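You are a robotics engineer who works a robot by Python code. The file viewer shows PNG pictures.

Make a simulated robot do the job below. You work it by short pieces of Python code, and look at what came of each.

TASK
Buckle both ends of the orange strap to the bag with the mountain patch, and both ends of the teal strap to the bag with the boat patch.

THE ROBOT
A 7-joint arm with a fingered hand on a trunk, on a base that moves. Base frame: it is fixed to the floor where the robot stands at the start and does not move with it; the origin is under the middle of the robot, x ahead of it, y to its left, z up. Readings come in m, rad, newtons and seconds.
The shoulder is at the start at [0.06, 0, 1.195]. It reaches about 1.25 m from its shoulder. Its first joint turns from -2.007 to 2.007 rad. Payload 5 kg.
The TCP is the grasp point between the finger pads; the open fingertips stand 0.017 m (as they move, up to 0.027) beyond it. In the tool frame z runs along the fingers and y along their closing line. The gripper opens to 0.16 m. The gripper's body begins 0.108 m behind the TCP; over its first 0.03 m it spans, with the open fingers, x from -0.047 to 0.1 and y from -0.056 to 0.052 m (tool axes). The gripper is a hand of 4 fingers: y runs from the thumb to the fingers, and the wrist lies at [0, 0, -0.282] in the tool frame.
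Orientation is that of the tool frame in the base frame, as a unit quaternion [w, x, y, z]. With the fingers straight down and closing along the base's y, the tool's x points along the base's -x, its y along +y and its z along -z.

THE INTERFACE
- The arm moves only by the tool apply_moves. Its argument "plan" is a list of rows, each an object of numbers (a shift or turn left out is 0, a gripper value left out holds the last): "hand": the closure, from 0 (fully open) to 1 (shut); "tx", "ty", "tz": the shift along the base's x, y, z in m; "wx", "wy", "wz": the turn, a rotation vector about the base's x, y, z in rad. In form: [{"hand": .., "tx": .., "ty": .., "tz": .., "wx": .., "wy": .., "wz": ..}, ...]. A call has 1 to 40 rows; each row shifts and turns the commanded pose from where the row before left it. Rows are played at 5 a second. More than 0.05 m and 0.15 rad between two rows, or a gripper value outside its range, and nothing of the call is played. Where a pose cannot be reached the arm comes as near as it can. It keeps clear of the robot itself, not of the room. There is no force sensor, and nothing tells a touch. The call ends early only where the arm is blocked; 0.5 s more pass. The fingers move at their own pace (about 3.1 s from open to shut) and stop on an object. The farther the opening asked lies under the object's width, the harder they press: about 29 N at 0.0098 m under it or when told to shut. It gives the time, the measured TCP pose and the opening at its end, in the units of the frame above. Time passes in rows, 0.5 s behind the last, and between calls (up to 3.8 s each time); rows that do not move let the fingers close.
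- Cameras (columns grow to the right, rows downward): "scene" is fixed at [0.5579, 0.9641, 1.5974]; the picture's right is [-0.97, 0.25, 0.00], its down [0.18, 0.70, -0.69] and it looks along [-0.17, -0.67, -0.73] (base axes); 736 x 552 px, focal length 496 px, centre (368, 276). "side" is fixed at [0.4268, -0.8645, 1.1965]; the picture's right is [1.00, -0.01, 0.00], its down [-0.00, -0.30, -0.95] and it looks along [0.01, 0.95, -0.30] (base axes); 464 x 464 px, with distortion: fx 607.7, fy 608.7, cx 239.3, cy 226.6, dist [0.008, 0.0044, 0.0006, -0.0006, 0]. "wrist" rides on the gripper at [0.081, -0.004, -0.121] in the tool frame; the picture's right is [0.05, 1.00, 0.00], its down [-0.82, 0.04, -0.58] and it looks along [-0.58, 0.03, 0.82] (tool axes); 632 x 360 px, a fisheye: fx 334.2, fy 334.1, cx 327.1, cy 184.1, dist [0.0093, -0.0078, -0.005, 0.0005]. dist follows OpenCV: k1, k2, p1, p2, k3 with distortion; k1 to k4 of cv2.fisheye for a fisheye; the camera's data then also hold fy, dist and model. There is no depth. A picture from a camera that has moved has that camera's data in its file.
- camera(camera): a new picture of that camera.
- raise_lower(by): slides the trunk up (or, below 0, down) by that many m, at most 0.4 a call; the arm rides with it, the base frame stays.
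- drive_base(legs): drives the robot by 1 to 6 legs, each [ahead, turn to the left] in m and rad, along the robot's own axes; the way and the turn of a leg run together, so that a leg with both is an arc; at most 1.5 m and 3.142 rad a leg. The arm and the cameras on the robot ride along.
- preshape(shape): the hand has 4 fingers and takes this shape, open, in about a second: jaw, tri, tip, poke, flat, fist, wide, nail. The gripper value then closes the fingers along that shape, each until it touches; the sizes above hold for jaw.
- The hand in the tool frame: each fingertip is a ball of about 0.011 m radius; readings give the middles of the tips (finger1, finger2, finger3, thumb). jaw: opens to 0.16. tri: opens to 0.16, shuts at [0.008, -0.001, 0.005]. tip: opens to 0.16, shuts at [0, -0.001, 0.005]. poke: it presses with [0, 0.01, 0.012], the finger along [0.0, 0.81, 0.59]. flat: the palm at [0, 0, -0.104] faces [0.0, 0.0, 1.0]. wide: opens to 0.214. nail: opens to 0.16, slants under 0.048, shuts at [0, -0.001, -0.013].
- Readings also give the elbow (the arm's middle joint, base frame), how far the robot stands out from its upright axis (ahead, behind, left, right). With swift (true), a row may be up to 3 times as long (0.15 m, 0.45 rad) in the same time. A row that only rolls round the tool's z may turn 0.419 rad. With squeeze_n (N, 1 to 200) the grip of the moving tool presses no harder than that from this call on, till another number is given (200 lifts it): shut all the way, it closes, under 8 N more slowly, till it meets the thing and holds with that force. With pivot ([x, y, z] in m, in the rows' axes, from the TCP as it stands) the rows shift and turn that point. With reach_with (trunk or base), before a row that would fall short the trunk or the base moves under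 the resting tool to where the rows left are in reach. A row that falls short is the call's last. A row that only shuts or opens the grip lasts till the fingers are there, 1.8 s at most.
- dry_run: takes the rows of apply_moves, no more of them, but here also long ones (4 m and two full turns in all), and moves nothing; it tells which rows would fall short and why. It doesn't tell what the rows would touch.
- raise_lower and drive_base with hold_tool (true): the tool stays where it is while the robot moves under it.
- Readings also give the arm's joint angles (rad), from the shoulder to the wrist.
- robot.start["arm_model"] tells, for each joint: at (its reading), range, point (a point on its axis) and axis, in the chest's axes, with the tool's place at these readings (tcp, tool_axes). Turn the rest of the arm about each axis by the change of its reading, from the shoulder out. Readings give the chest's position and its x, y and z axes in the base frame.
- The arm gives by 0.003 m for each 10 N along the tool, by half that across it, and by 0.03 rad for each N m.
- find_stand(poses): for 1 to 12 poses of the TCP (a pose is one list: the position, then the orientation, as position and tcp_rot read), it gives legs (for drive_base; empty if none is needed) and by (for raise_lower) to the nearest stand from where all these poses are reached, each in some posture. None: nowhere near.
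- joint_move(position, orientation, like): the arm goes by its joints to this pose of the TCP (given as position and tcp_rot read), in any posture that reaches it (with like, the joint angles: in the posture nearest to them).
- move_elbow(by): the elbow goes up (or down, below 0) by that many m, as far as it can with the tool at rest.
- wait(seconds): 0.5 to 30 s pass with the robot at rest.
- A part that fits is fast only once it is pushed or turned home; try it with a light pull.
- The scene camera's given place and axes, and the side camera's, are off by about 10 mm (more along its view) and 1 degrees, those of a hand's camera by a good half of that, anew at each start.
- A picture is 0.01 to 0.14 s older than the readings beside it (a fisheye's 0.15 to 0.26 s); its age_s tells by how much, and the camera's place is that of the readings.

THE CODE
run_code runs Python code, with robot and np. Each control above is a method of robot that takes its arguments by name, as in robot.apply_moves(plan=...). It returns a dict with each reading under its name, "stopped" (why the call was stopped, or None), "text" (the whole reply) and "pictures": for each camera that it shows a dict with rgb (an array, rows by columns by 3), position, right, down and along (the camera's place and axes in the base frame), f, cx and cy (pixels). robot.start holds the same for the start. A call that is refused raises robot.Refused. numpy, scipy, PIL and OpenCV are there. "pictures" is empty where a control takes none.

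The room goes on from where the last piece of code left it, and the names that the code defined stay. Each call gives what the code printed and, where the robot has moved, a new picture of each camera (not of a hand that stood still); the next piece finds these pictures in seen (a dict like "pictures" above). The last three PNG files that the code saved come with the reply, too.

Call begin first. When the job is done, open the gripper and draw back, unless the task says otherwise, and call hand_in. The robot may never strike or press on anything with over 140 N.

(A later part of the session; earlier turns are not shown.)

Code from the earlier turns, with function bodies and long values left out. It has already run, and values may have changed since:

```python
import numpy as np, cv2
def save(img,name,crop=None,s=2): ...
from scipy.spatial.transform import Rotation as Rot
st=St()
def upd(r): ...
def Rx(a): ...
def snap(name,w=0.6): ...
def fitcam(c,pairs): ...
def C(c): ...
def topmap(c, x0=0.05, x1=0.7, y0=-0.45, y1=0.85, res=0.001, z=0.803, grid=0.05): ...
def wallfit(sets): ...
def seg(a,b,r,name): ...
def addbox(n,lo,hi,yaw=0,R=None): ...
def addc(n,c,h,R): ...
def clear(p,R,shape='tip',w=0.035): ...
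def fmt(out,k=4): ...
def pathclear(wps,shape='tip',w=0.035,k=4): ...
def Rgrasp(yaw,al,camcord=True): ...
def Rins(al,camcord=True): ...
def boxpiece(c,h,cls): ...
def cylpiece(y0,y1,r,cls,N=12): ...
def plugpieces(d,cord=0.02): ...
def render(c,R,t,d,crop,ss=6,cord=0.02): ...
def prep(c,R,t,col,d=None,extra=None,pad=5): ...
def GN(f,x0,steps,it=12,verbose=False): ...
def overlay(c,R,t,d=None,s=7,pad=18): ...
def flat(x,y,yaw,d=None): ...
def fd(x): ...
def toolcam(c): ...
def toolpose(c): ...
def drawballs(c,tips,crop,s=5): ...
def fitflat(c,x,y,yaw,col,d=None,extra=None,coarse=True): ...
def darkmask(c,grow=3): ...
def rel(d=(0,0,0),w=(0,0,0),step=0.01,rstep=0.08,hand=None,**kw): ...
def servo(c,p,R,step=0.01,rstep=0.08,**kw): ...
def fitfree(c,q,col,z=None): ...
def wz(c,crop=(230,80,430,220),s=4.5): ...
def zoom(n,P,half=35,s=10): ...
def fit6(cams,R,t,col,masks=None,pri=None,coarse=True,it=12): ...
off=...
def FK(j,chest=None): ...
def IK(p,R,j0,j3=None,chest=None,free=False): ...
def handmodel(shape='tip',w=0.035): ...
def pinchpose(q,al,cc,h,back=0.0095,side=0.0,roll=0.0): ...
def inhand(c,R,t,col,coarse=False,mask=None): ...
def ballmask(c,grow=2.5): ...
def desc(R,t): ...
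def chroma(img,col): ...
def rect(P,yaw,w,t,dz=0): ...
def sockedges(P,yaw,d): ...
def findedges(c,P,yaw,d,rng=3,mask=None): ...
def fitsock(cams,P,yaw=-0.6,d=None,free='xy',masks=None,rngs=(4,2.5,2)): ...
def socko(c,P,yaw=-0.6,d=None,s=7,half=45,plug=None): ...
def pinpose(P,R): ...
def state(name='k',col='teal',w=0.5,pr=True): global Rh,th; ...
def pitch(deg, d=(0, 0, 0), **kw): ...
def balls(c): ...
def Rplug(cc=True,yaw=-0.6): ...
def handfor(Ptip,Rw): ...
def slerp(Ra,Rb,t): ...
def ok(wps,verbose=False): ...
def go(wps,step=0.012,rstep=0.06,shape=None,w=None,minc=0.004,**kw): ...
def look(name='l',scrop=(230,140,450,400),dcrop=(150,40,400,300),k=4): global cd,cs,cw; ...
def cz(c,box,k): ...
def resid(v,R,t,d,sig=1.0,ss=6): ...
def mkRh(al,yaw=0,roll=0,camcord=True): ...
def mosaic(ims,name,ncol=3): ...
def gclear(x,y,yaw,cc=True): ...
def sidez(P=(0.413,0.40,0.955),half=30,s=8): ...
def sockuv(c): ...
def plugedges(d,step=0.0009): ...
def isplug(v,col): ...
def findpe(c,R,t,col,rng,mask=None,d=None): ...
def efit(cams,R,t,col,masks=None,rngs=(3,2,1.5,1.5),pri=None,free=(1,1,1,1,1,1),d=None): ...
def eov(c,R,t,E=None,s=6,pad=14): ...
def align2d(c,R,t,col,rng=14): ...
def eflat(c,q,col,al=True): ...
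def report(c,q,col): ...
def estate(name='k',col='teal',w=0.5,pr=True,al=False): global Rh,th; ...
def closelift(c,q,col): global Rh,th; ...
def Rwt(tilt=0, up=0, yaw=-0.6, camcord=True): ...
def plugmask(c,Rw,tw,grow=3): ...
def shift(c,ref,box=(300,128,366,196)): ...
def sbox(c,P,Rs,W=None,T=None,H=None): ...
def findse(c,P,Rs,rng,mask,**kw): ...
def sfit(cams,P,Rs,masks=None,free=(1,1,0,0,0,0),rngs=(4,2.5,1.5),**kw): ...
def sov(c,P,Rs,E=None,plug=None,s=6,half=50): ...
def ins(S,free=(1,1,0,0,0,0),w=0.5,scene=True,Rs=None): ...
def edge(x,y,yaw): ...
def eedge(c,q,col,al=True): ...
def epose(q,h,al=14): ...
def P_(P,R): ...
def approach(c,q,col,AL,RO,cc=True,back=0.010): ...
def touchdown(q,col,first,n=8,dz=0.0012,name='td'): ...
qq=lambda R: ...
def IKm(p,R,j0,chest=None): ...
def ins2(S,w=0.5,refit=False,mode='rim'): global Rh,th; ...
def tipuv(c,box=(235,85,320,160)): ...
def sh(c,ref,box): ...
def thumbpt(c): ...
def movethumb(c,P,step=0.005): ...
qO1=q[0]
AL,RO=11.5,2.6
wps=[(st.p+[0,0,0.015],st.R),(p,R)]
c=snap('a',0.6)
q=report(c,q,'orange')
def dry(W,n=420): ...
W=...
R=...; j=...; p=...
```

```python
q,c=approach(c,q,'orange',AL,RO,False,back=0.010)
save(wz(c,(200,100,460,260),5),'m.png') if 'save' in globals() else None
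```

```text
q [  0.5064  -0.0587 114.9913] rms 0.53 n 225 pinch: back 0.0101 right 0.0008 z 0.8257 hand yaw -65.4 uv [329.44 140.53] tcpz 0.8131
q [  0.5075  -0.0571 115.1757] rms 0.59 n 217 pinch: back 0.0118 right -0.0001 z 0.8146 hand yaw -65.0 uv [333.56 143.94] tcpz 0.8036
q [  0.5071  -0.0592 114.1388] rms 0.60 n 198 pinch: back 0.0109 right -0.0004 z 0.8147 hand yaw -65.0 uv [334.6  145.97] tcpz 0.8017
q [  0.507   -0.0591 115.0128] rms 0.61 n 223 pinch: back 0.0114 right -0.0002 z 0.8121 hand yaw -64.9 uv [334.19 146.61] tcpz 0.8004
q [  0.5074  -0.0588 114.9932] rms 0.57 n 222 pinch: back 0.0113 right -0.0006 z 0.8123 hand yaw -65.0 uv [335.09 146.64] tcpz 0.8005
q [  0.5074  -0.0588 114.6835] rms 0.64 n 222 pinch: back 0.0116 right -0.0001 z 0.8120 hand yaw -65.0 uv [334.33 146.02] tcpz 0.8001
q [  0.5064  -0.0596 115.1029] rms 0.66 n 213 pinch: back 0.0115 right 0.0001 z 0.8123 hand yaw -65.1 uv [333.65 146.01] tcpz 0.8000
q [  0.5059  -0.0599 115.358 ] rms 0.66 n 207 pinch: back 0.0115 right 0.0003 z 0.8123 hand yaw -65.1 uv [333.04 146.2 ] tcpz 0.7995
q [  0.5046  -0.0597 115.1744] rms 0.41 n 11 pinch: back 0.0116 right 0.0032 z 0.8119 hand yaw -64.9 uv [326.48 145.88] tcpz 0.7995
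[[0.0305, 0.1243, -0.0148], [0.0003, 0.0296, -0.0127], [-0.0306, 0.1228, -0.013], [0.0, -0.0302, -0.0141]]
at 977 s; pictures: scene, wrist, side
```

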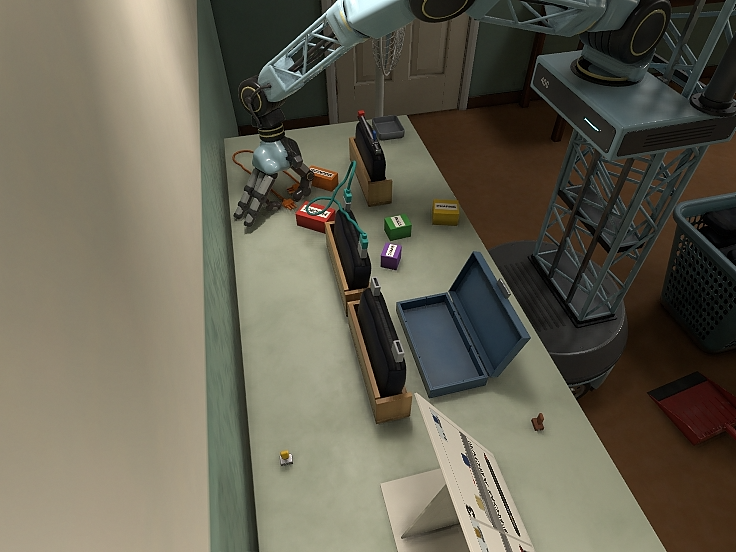

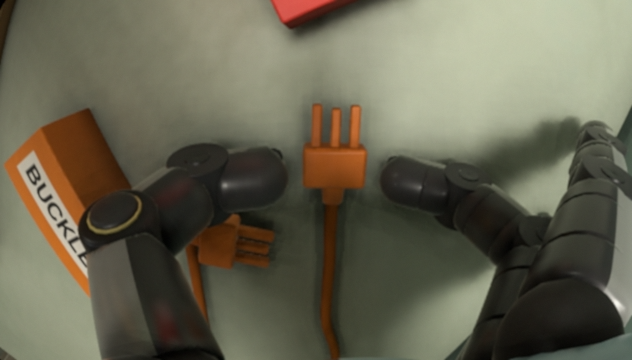

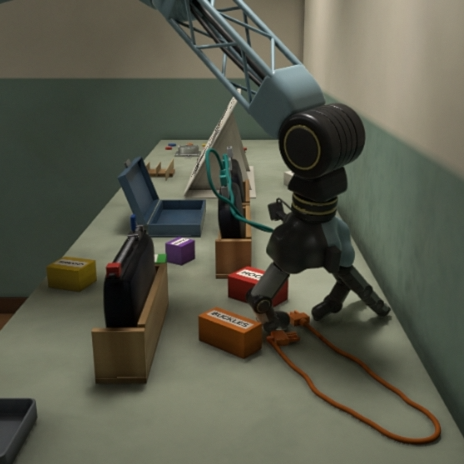

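```python
c=snap('a',0.5); p0,R_=toolpose(c)
print([(p0+R_@(t+off)).round(4) for t in c['tips']])
print(Rot.from_matrix(R_@pinchpose(qO1,AL,False,0,0.01,0,RO)[1].T).as_rotvec()*57.3)
q=eflat(c,np.array([0.507,-0.059,115]),'orange'); print(q); q=report(c,q[0],'orange')
im=eov(C(c),*flat(*q),efit.E[0],s=8)
mosaic([im],'m.png',1)
```

```text
[array([0.6138, 0.0102, 0.8241]), array([ 0.5402, -0.0557,  0.8128]), array([ 0.6377, -0.0443,  0.8101]), array([ 0.4848, -0.0813,  0.8118])]
[-0.2645  0.5499  0.6316]
(array([  0.5074,  -0.0583, 115.1932]), 0.6015699594517355, 214)
q [  0.5074  -0.0583 115.2206] rms 0.60 n 214 pinch: back 0.0117 right 0.0002 z 0.8119 hand yaw -64.9 uv [333.42 145.97] tcpz 0.7995
at 978 s; pictures: scene, wrist, side, m.png
```

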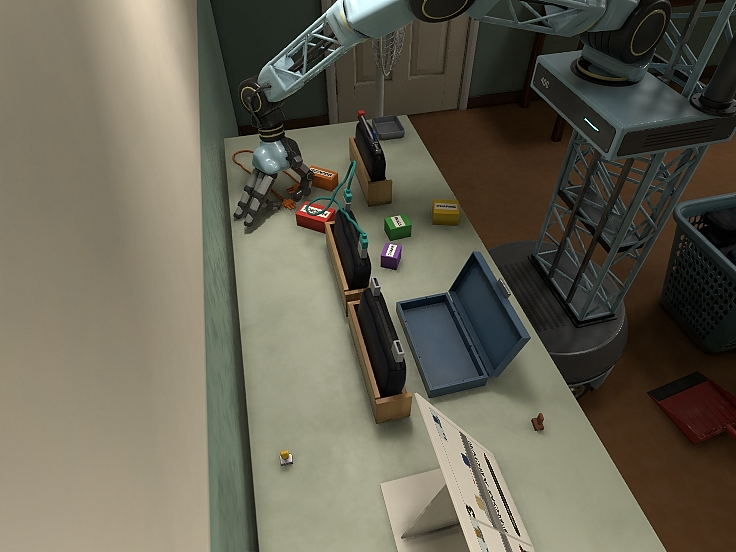

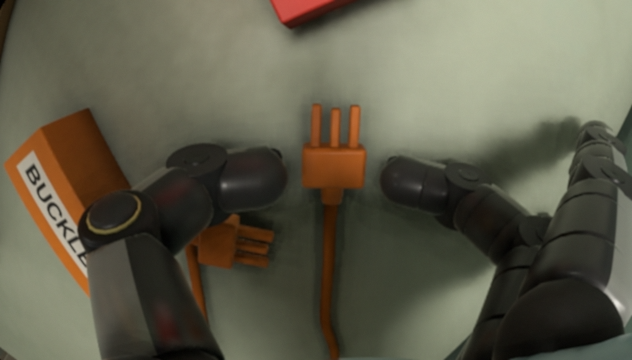

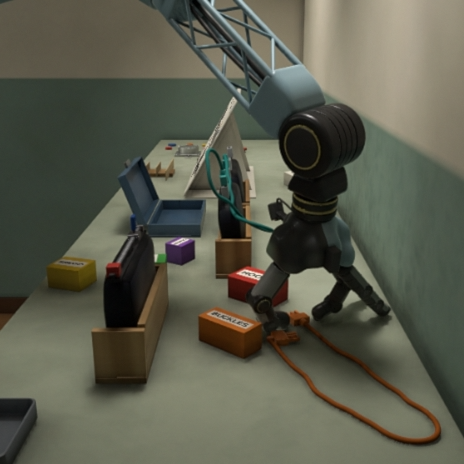

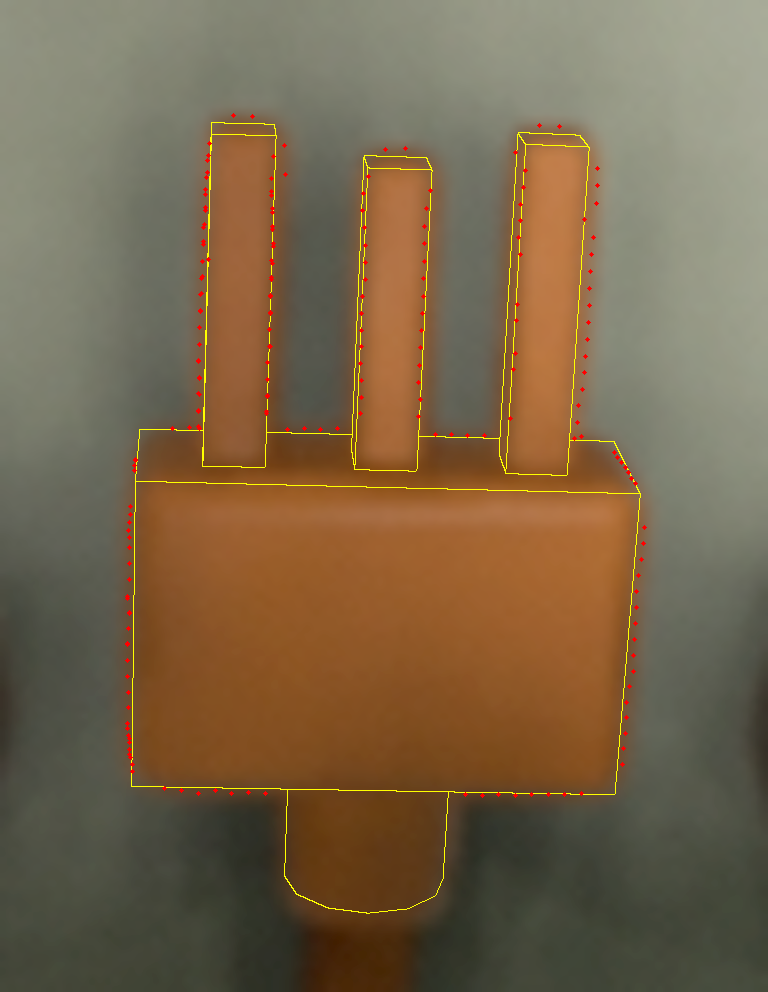

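```python
closelift(c,q,'orange')
```

```text
alpha 8.1  yaw -0.8 roll 1.3  pinch in plug frame[ 0.0037 -0.0118  0.0028] rms 0.33 n 194 w 0.0226 | tip [ 0.4972 -0.0445  0.8084] axis [-0.432  0.9    0.058]
alpha 6.8  yaw -0.1 roll 1.0  pinch in plug frame[ 0.0035 -0.0118  0.0038] rms 0.41 n 195 w 0.0215 | tip [ 0.4956 -0.0429  0.8176] axis [-0.419  0.904  0.082]
alpha 5.9  yaw -0.3 roll 0.6  pinch in plug frame[ 0.0034 -0.0117  0.0043] rms 0.37 n 196 w 0.0192 | tip [ 0.4961 -0.0427  0.8192] axis [-0.425  0.9    0.097]
alpha 6.0  yaw -0.3 roll 0.7  pinch in plug frame[ 0.0032 -0.0118  0.0042] rms 0.39 n 186 w 0.0182 | tip [ 0.4961 -0.0427  0.8193] axis [-0.427  0.899  0.096]
[[0.0307, 0.0952, 0.0051], [0.0005, 0.0179, -0.0121], [-0.03, 0.104, -0.0007], [0.0001, -0.0258, -0.0144]]
at 985 s; pictures: scene, wrist, side, m.png
```

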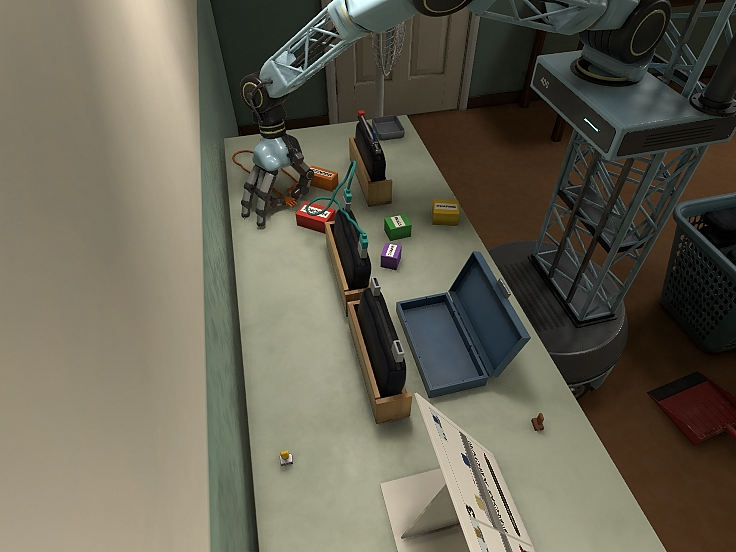

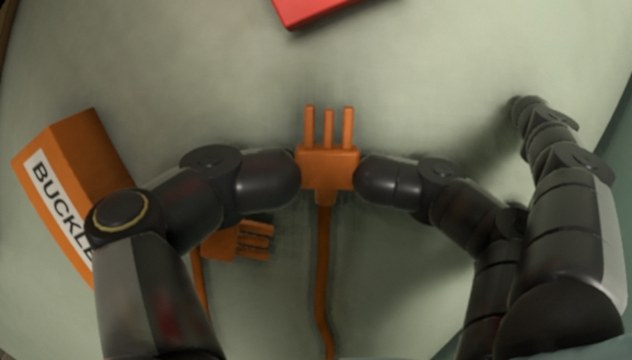

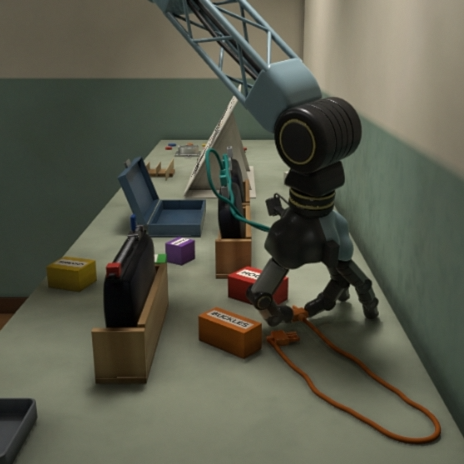

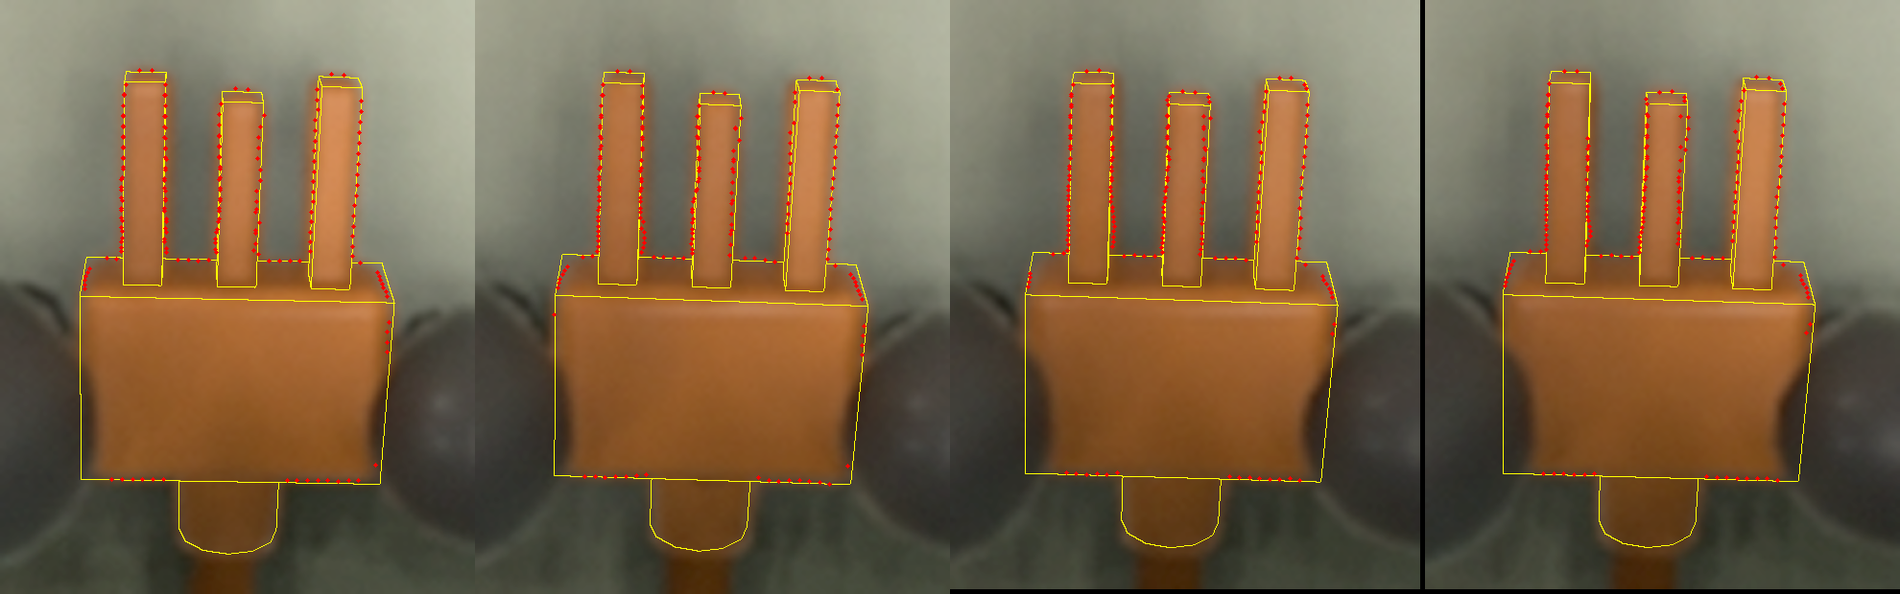

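```python
go(W[:3],step=0.012,rstep=0.07); estate('k','orange',al=True); ims=[estate.im]
go([pinpose((0.59,0.08,0.88),Rgrasp(180,-3,False))],step=0.015); estate('k','orange',al=True); ims.append(estate.im)
mosaic(ims,'m.png',2)
```

```text
alpha -1.0  yaw 3.7 roll -6.7  pinch in plug frame[ 0.0052 -0.0104  0.0114] rms 0.48 n 205 w 0.0184 | tip [ 0.5557 -0.0139  0.8651] axis [-0.997  0.07  -0.016]
alpha -3.1  yaw 2.1 roll -6.2  pinch in plug frame[ 0.0051 -0.0098  0.0128] rms 0.60 n 184 w 0.0162 | tip [0.5618 0.0759 0.8662] axis [-0.999  0.039  0.01 ]
at 993 s; pictures: scene, wrist, side, m.png
```

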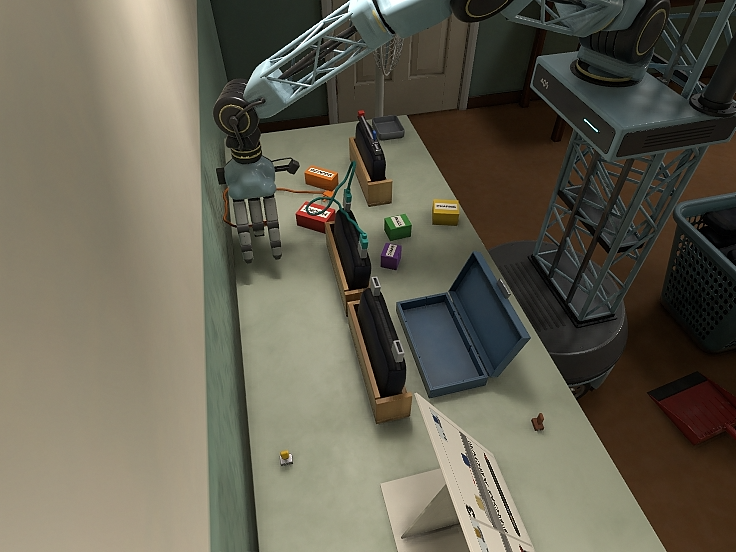

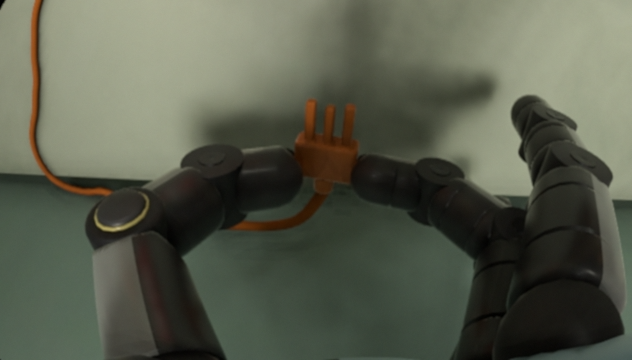

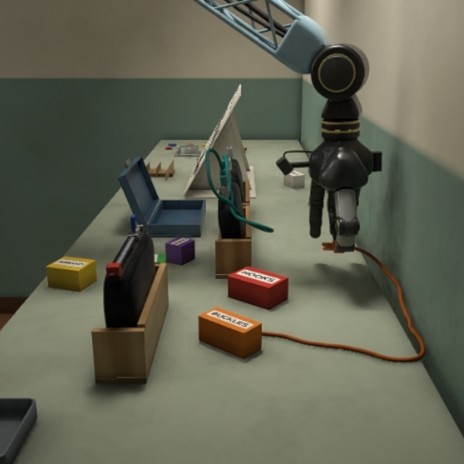

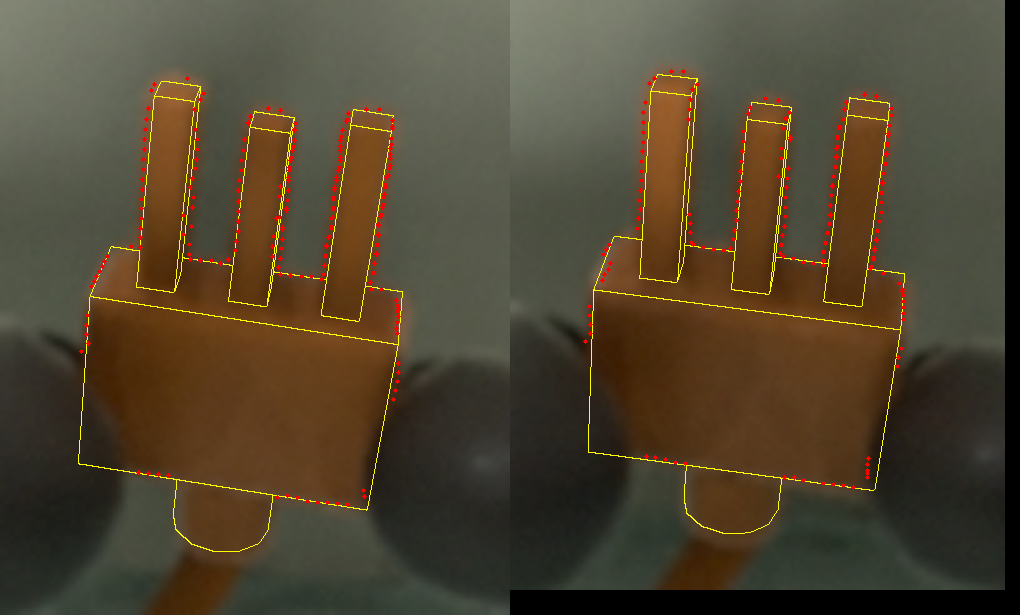

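```python
W2=[pinpose((0.565,0.14,0.855),Rgrasp(150,0,False)@Rx(-6)),pinpose((0.548,0.19,0.830),Rgrasp(138,2,False)@Rx(-8))]
pathclear(W2,'nail',0.02)
go(W2,step=0.015,rstep=0.08); estate('k','orange',al=True); mosaic([estate.im],'m.png',1)
```

```text
leg 0 wall 0.007(sparetip), curl 0.022(palm), table 0.042(thumb), bagB 0.046(cam)
 leg 1 curl 0.005(thumb), wall 0.007(sparetip), table 0.015(thumb), bagB 0.027(cam)
alpha -1.9  yaw 0.7 roll -8.1  pinch in plug frame[ 0.0051 -0.0095  0.0144] rms 0.48 n 158 w 0.0156 | tip [0.527  0.2071 0.8179] axis [-0.74   0.669  0.064]
at 997 s; pictures: scene, wrist, side, m.png
```

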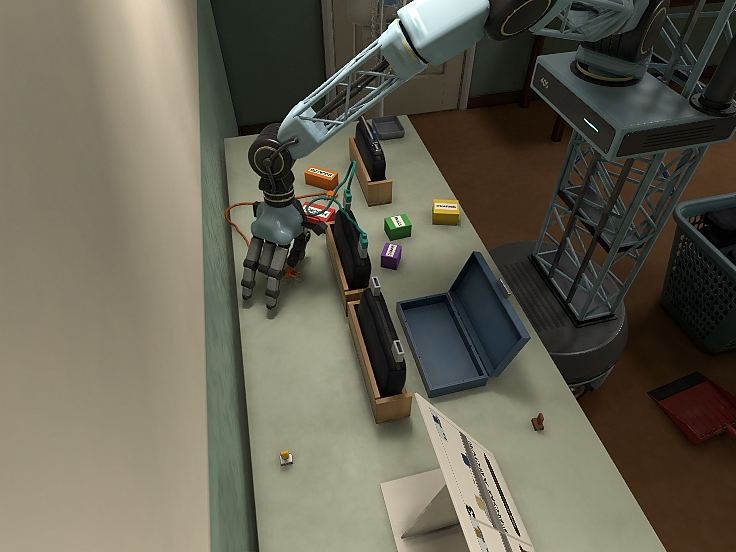

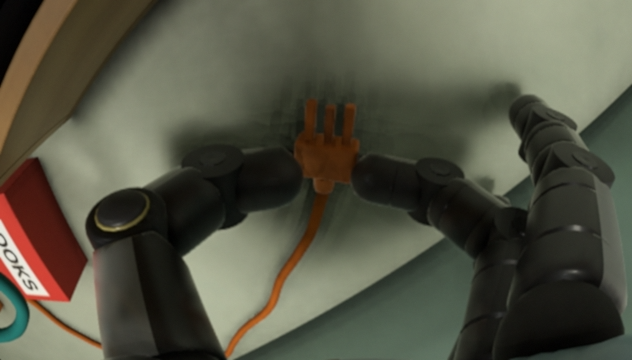

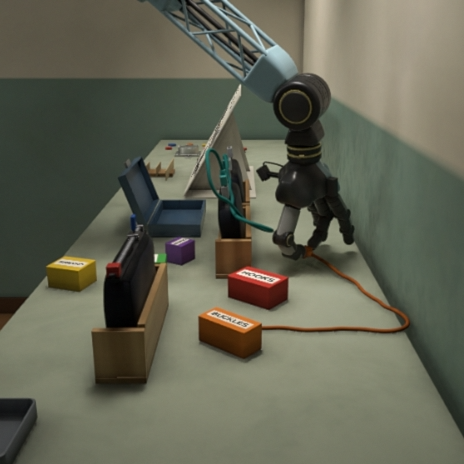

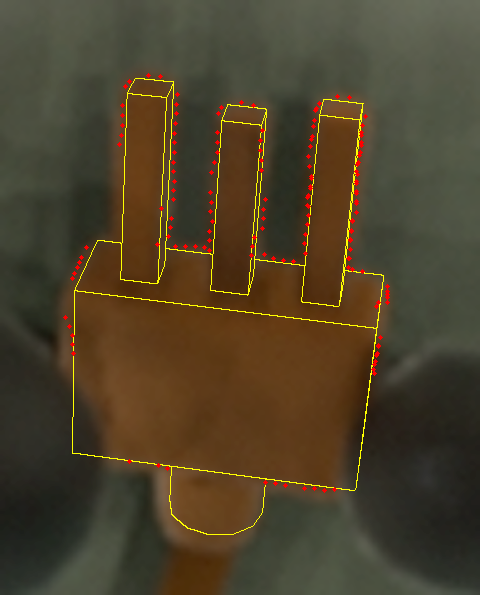

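```python
W2=[pinpose((0.553,0.34,0.828),Rgrasp(138,0,False)@Rx(-8))]
pathclear(W2,'nail',0.02)
go(W2,step=0.015,rstep=0.08); estate('k','orange',al=True)
look('l',scrop=(200,140,420,400),dcrop=(180,180,440,400),k=3)
```

```text
 leg 0 wall 0.004(sparetip), curl 0.008(thumb), table 0.013(thumb), bagB 0.026(cam)
alpha -3.6  yaw 1.0 roll -8.8  pinch in plug frame[ 0.005  -0.0107  0.0112] rms 0.46 n 159 w 0.0156 | tip [0.531  0.3565 0.8189] axis [-0.733  0.677  0.067]
at 1000 s; pictures: scene, wrist, side, l.png
```

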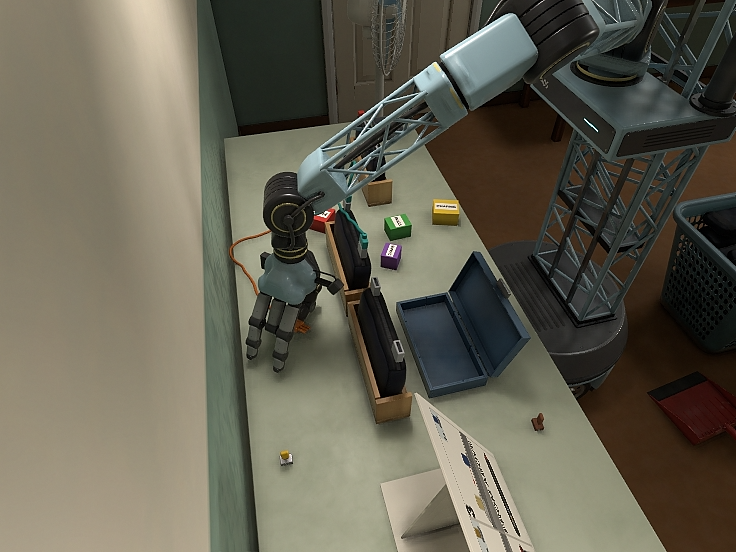

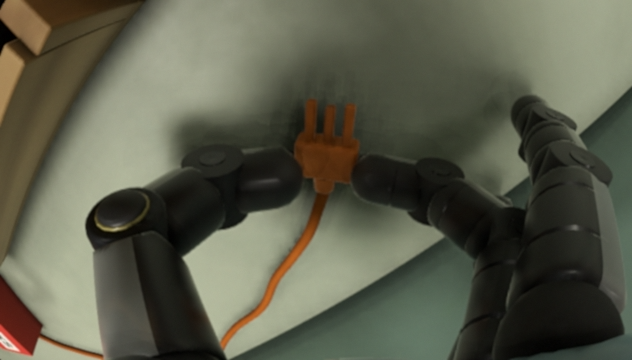

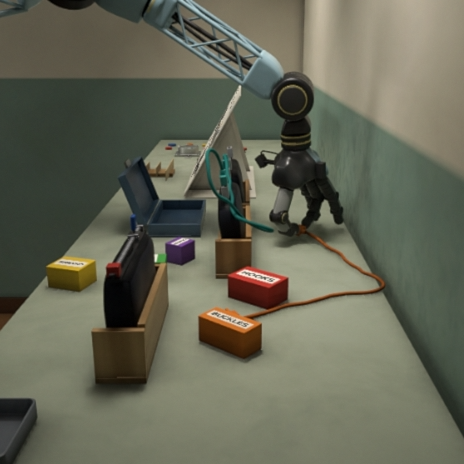

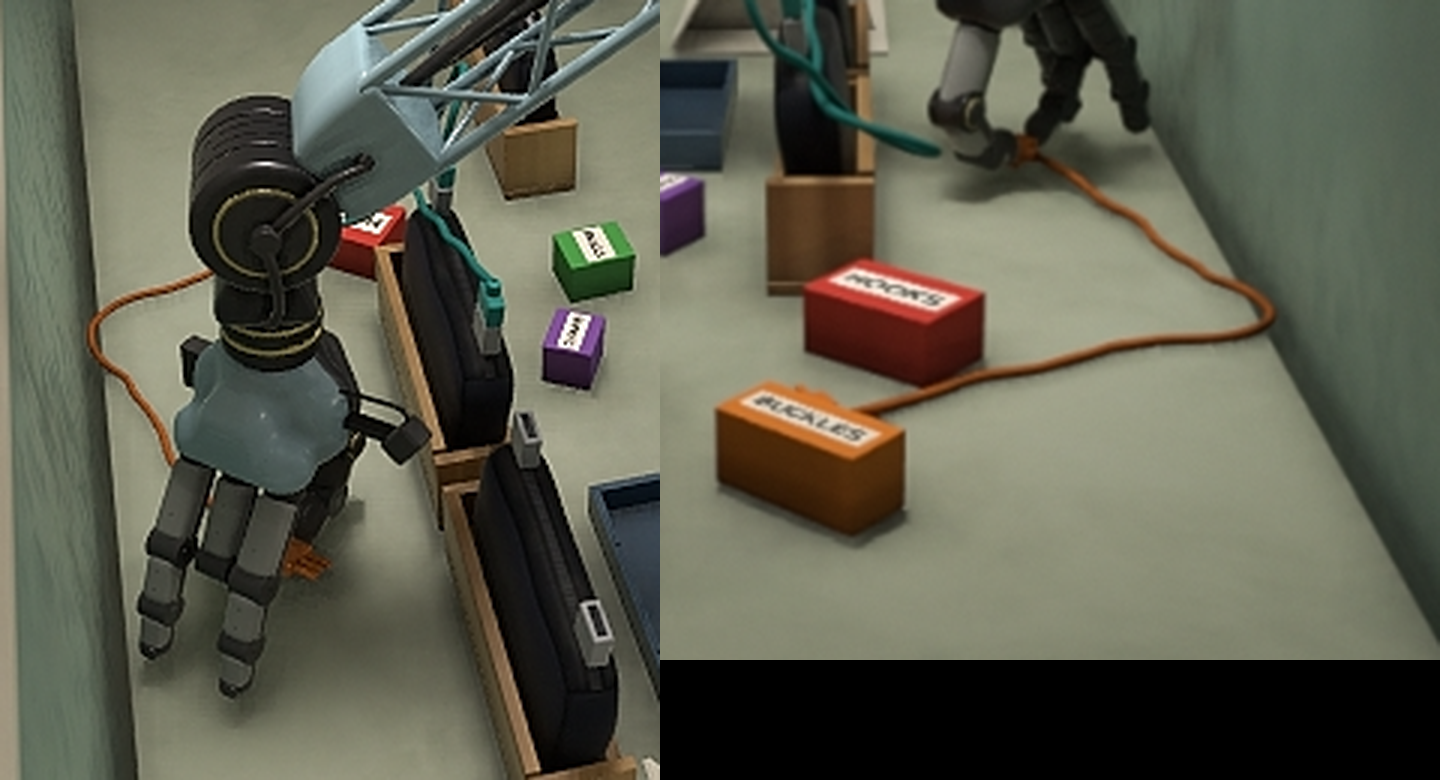

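```python
W2=[pinpose((0.55,0.45,0.828),Rgrasp(139,-3,False)@Rx(-8))]
pathclear(W2,'nail',0.02)
go(W2,step=0.012,rstep=0.08); estate('k','orange',al=True)
look('l',scrop=(200,160,420,480),dcrop=(180,180,440,400),k=3)
```

```text
leg 0 wall 0.005(sparetip), table 0.012(thumb), bagM 0.016(cam), slider 0.019(sparetip)
alpha -5.3  yaw 0.6 roll -9.4  pinch in plug frame[ 0.005  -0.011   0.0106] rms 0.41 n 158 w 0.0156 | tip [0.5265 0.4657 0.8176] axis [-0.757  0.653  0.043]
at 1003 s; pictures: scene, wrist, side, l.png
```

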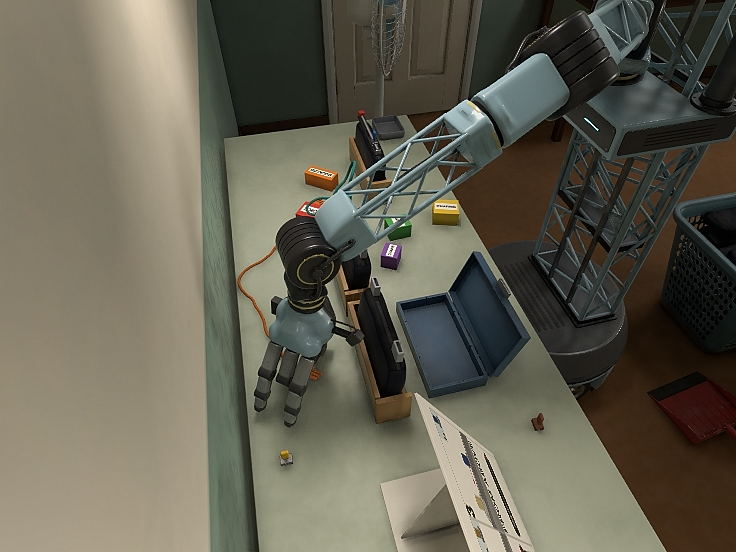

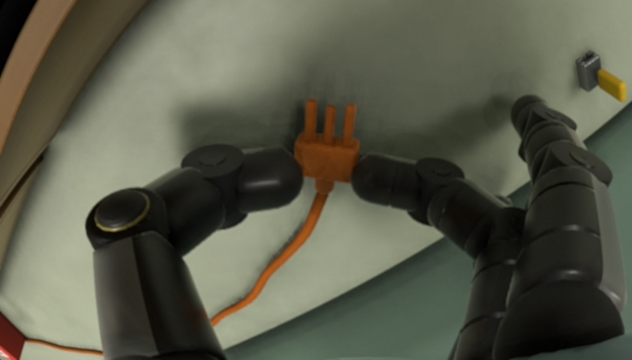

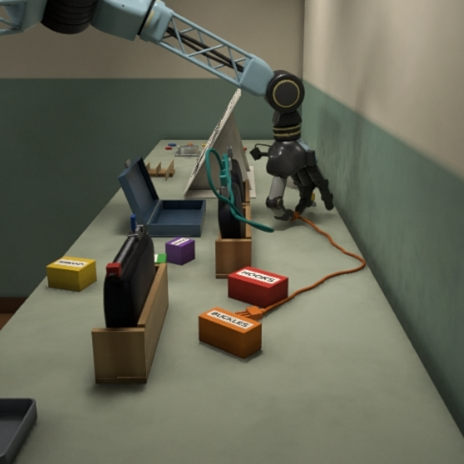

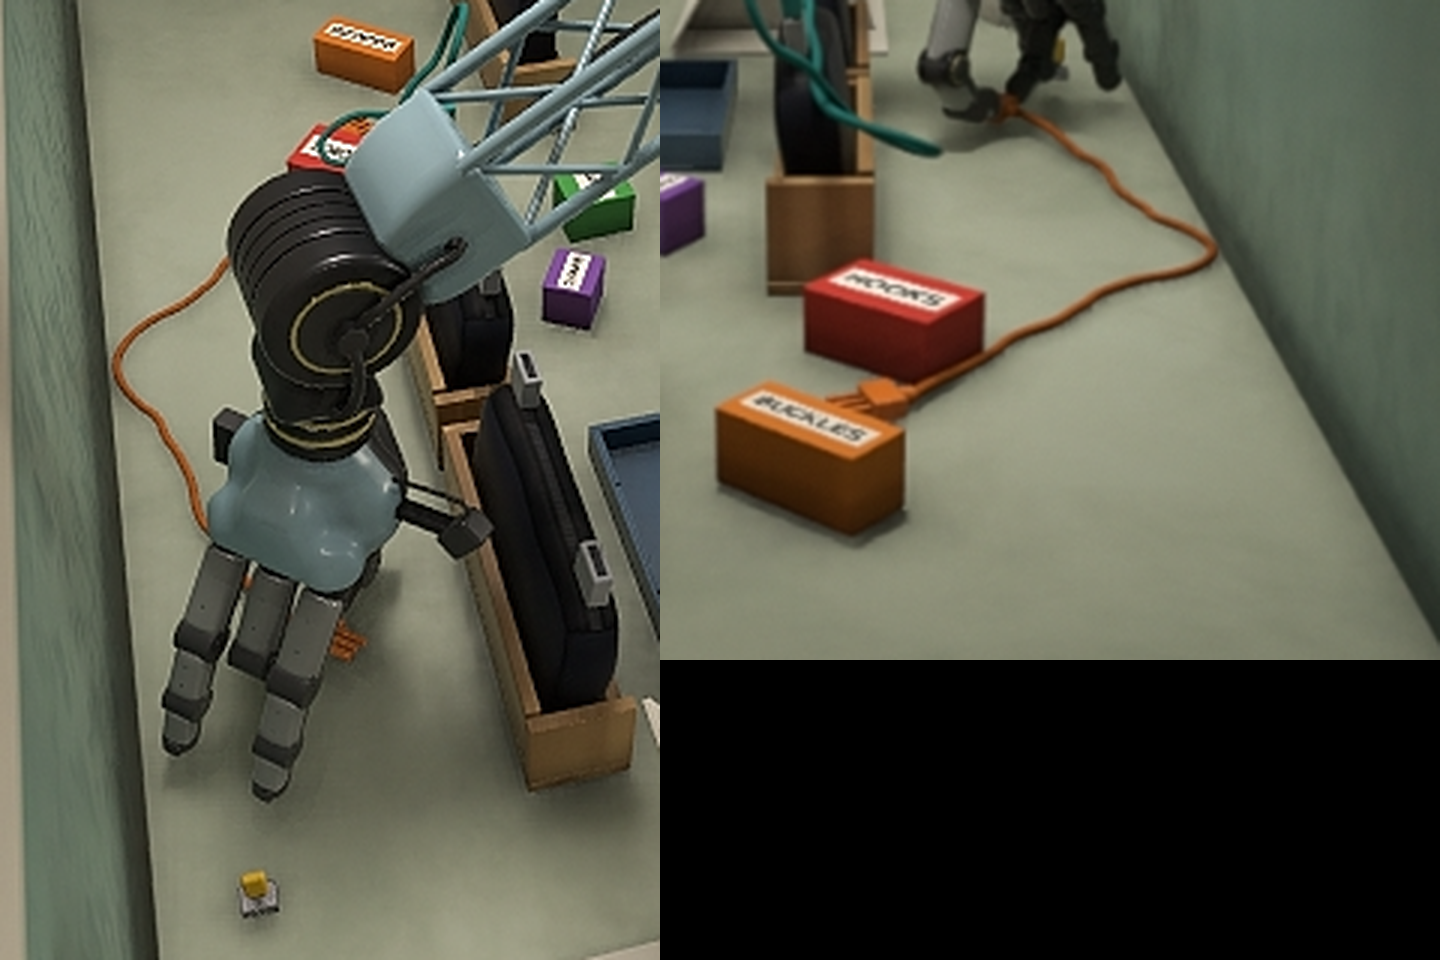

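```python
W2=[pinpose((0.545,0.45,0.824),Rgrasp(138,0,False)@Rx(-7))]
pathclear(W2,'nail',0.036)
go(W2,step=0.005,rstep=0.04); c,Rw,tw=estate('k','orange',al=True); ims=[wz(c,(230,80,430,240),3)]
rel((0,0,-0.006),step=0.002); c,Rw,tw=estate('k','orange',al=True); ims.append(wz(c,(230,80,430,240),3))
p0,R_=toolpose(c); print([(p0+R_@(t+off)).round(4) for t in c['tips']])
mosaic(ims,'m.png',2)
```

```text
leg 0 table 0.009(thumb), wall 0.012(sparetip), bagM 0.015(cam), slider 0.019(sparetip)
alpha -5.3  yaw 0.6 roll -8.9  pinch in plug frame[ 0.0049 -0.0107  0.0112] rms 0.38 n 164 w 0.0156 | tip [0.5228 0.4676 0.8137] axis [-0.739  0.667  0.096]
alpha -2.9  yaw 0.8 roll -7.5  pinch in plug frame[ 0.004  -0.0107  0.0112] rms 0.37 n 177 w 0.0162 | tip [0.5237 0.4679 0.8098] axis [-0.736  0.675  0.055]
[array([0.5885, 0.5414, 0.815 ]), array([0.5588, 0.4637, 0.821 ]), array([0.6335, 0.5009, 0.8137]), array([0.53  , 0.4321, 0.818 ])]
at 1006 s; pictures: scene, wrist, side, m.png
```

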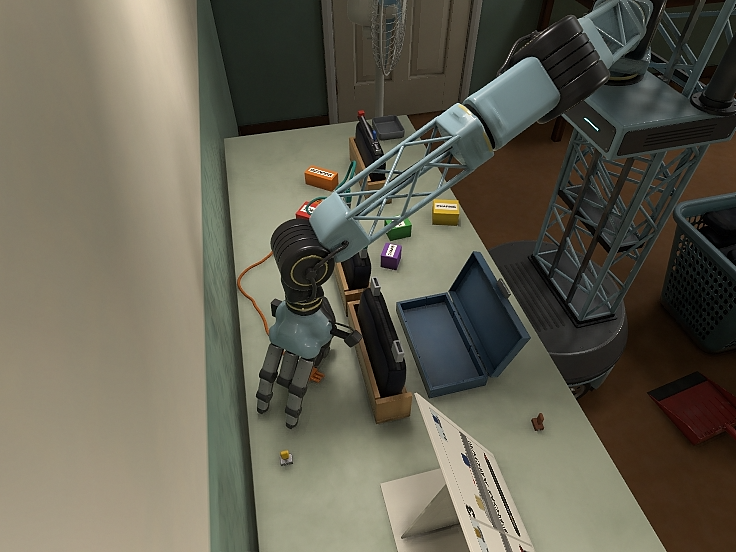

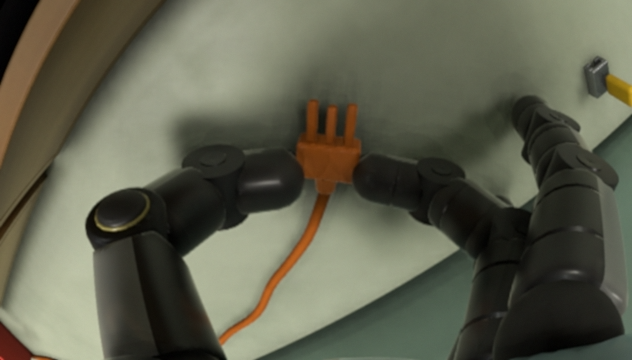

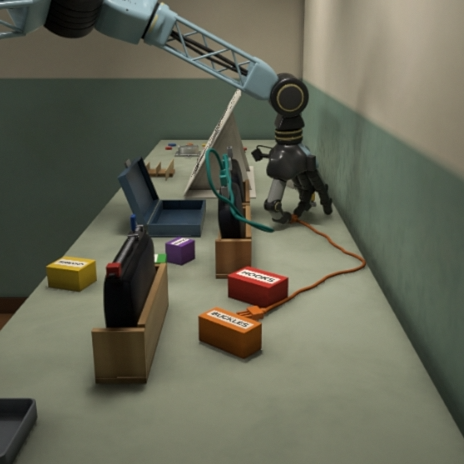

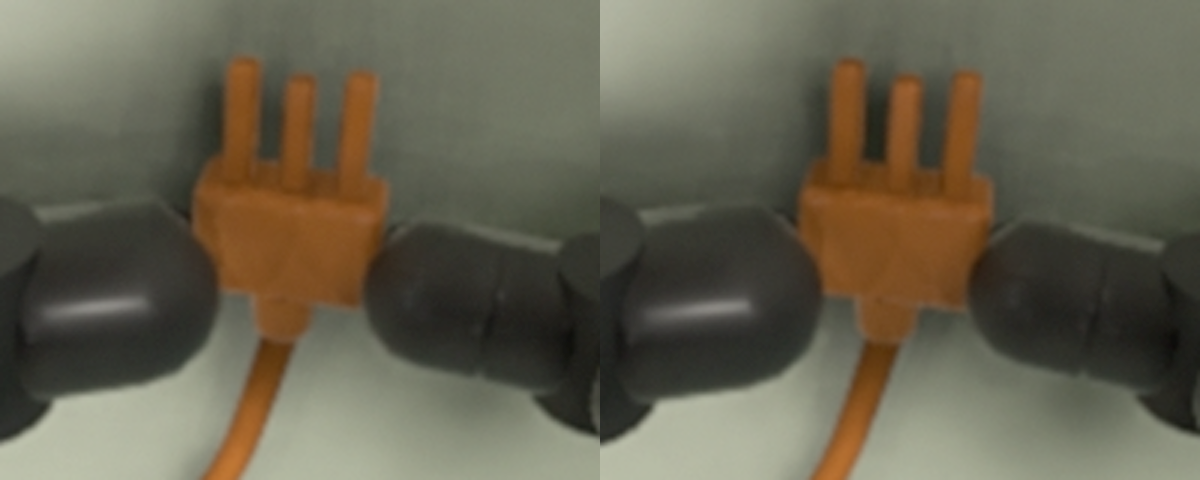

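```python
upd(robot.apply_moves(plan=[{},{}],squeeze_n=4)); c=snap('a',0.5); ims=[wz(c,(230,80,430,240),3)]; print(st.r['gripper_width'])
upd(robot.apply_moves(plan=[{'hand':0.86},{},{'hand':0.82},{}],squeeze_n=4)); c=snap('a',0.5); ims.append(wz(c,(230,80,430,240),3)); print(st.r['gripper_width'])
upd(robot.apply_moves(plan=[{'hand':0.76},{}],squeeze_n=4)); c=snap('a',0.5); ims.append(wz(c,(230,80,430,240),3)); print(st.r['gripper_width'])
q=eflat(c,np.array([0.537,0.456,135]),'orange'); print(q)
mosaic(ims,'m.png',3)
```

```text
0.0168
0.0286
0.0377
(array([  0.543 ,   0.4548, 133.5949]), 0.7473284519411126, 30)
at 1011 s; pictures: scene, wrist, side, m.png
```

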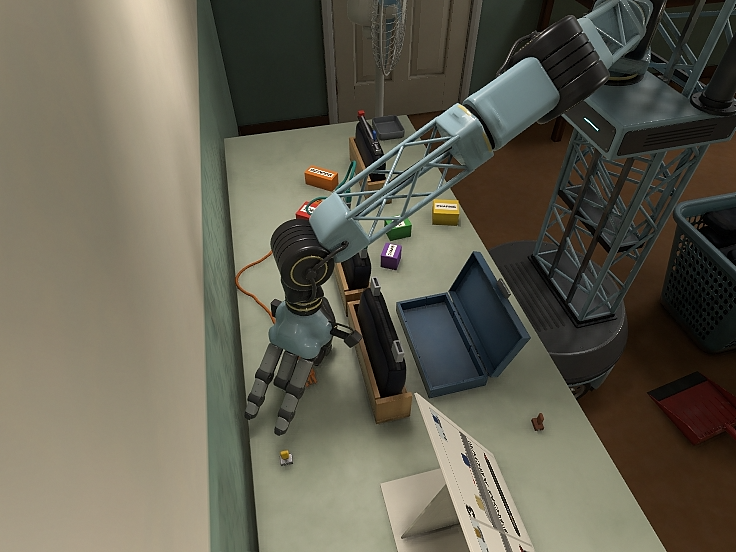

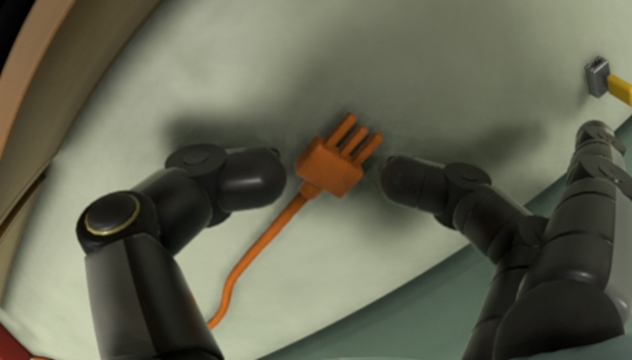

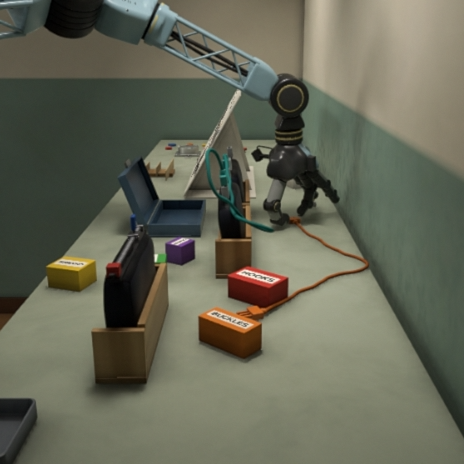

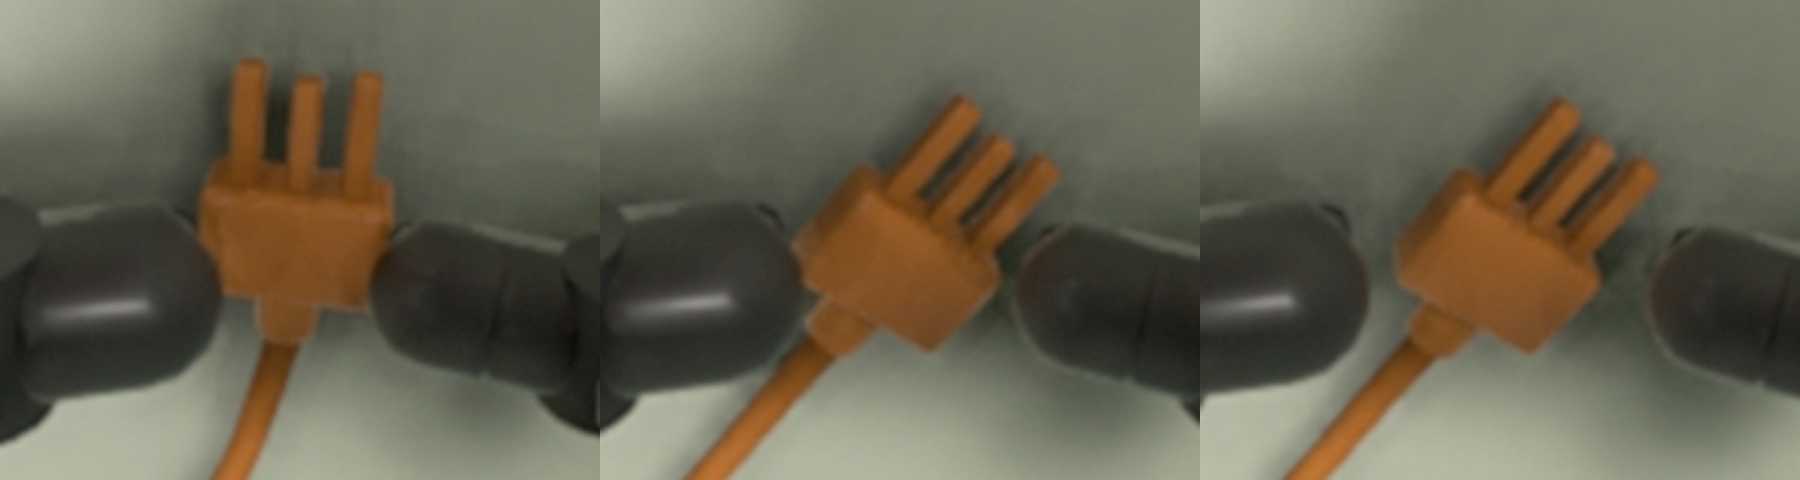

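```python
upd(robot.apply_moves(plan=[{}],squeeze_n=24))
W2=[(st.p+[-0.004,0,0.05],st.R),pinpose((0.55,0.44,0.90),Rgrasp(170,-3,False))]
pathclear(W2,'nail',0.038); go(W2); c1=snap('o1a',0.6)
W2=[pinpose((0.55,0.44,1.03),Rgrasp(180,-5,False)),pinpose((0.43,0.46,1.02),Rgrasp(180,-10,False))]
pathclear(W2,'nail',0.038); go(W2,step=0.02); c2=snap('sa',0.6)
mosaic([wz(c1,(200,20,460,220),4)],'m.png',1)
```

```text
leg 0 table 0.004(thumb), wall 0.013(sparetip), bagM 0.017(cam), slider 0.018(sparetip)
 leg 1 wall 0.017(sparetip), standM 0.037(thumb), bagM 0.043(cam), S4 0.048(cam)
 leg 0 wall 0.062(sparetip), bagM 0.063(cam), S3 0.065(cam), slider 0.065(sparetip)
 leg 1 S3 0.056(thumb), S4 0.057(sparetip), wall 0.066(palm), bagM 0.078(sparetip)
at 1019 s; pictures: scene, wrist, side, m.png
```

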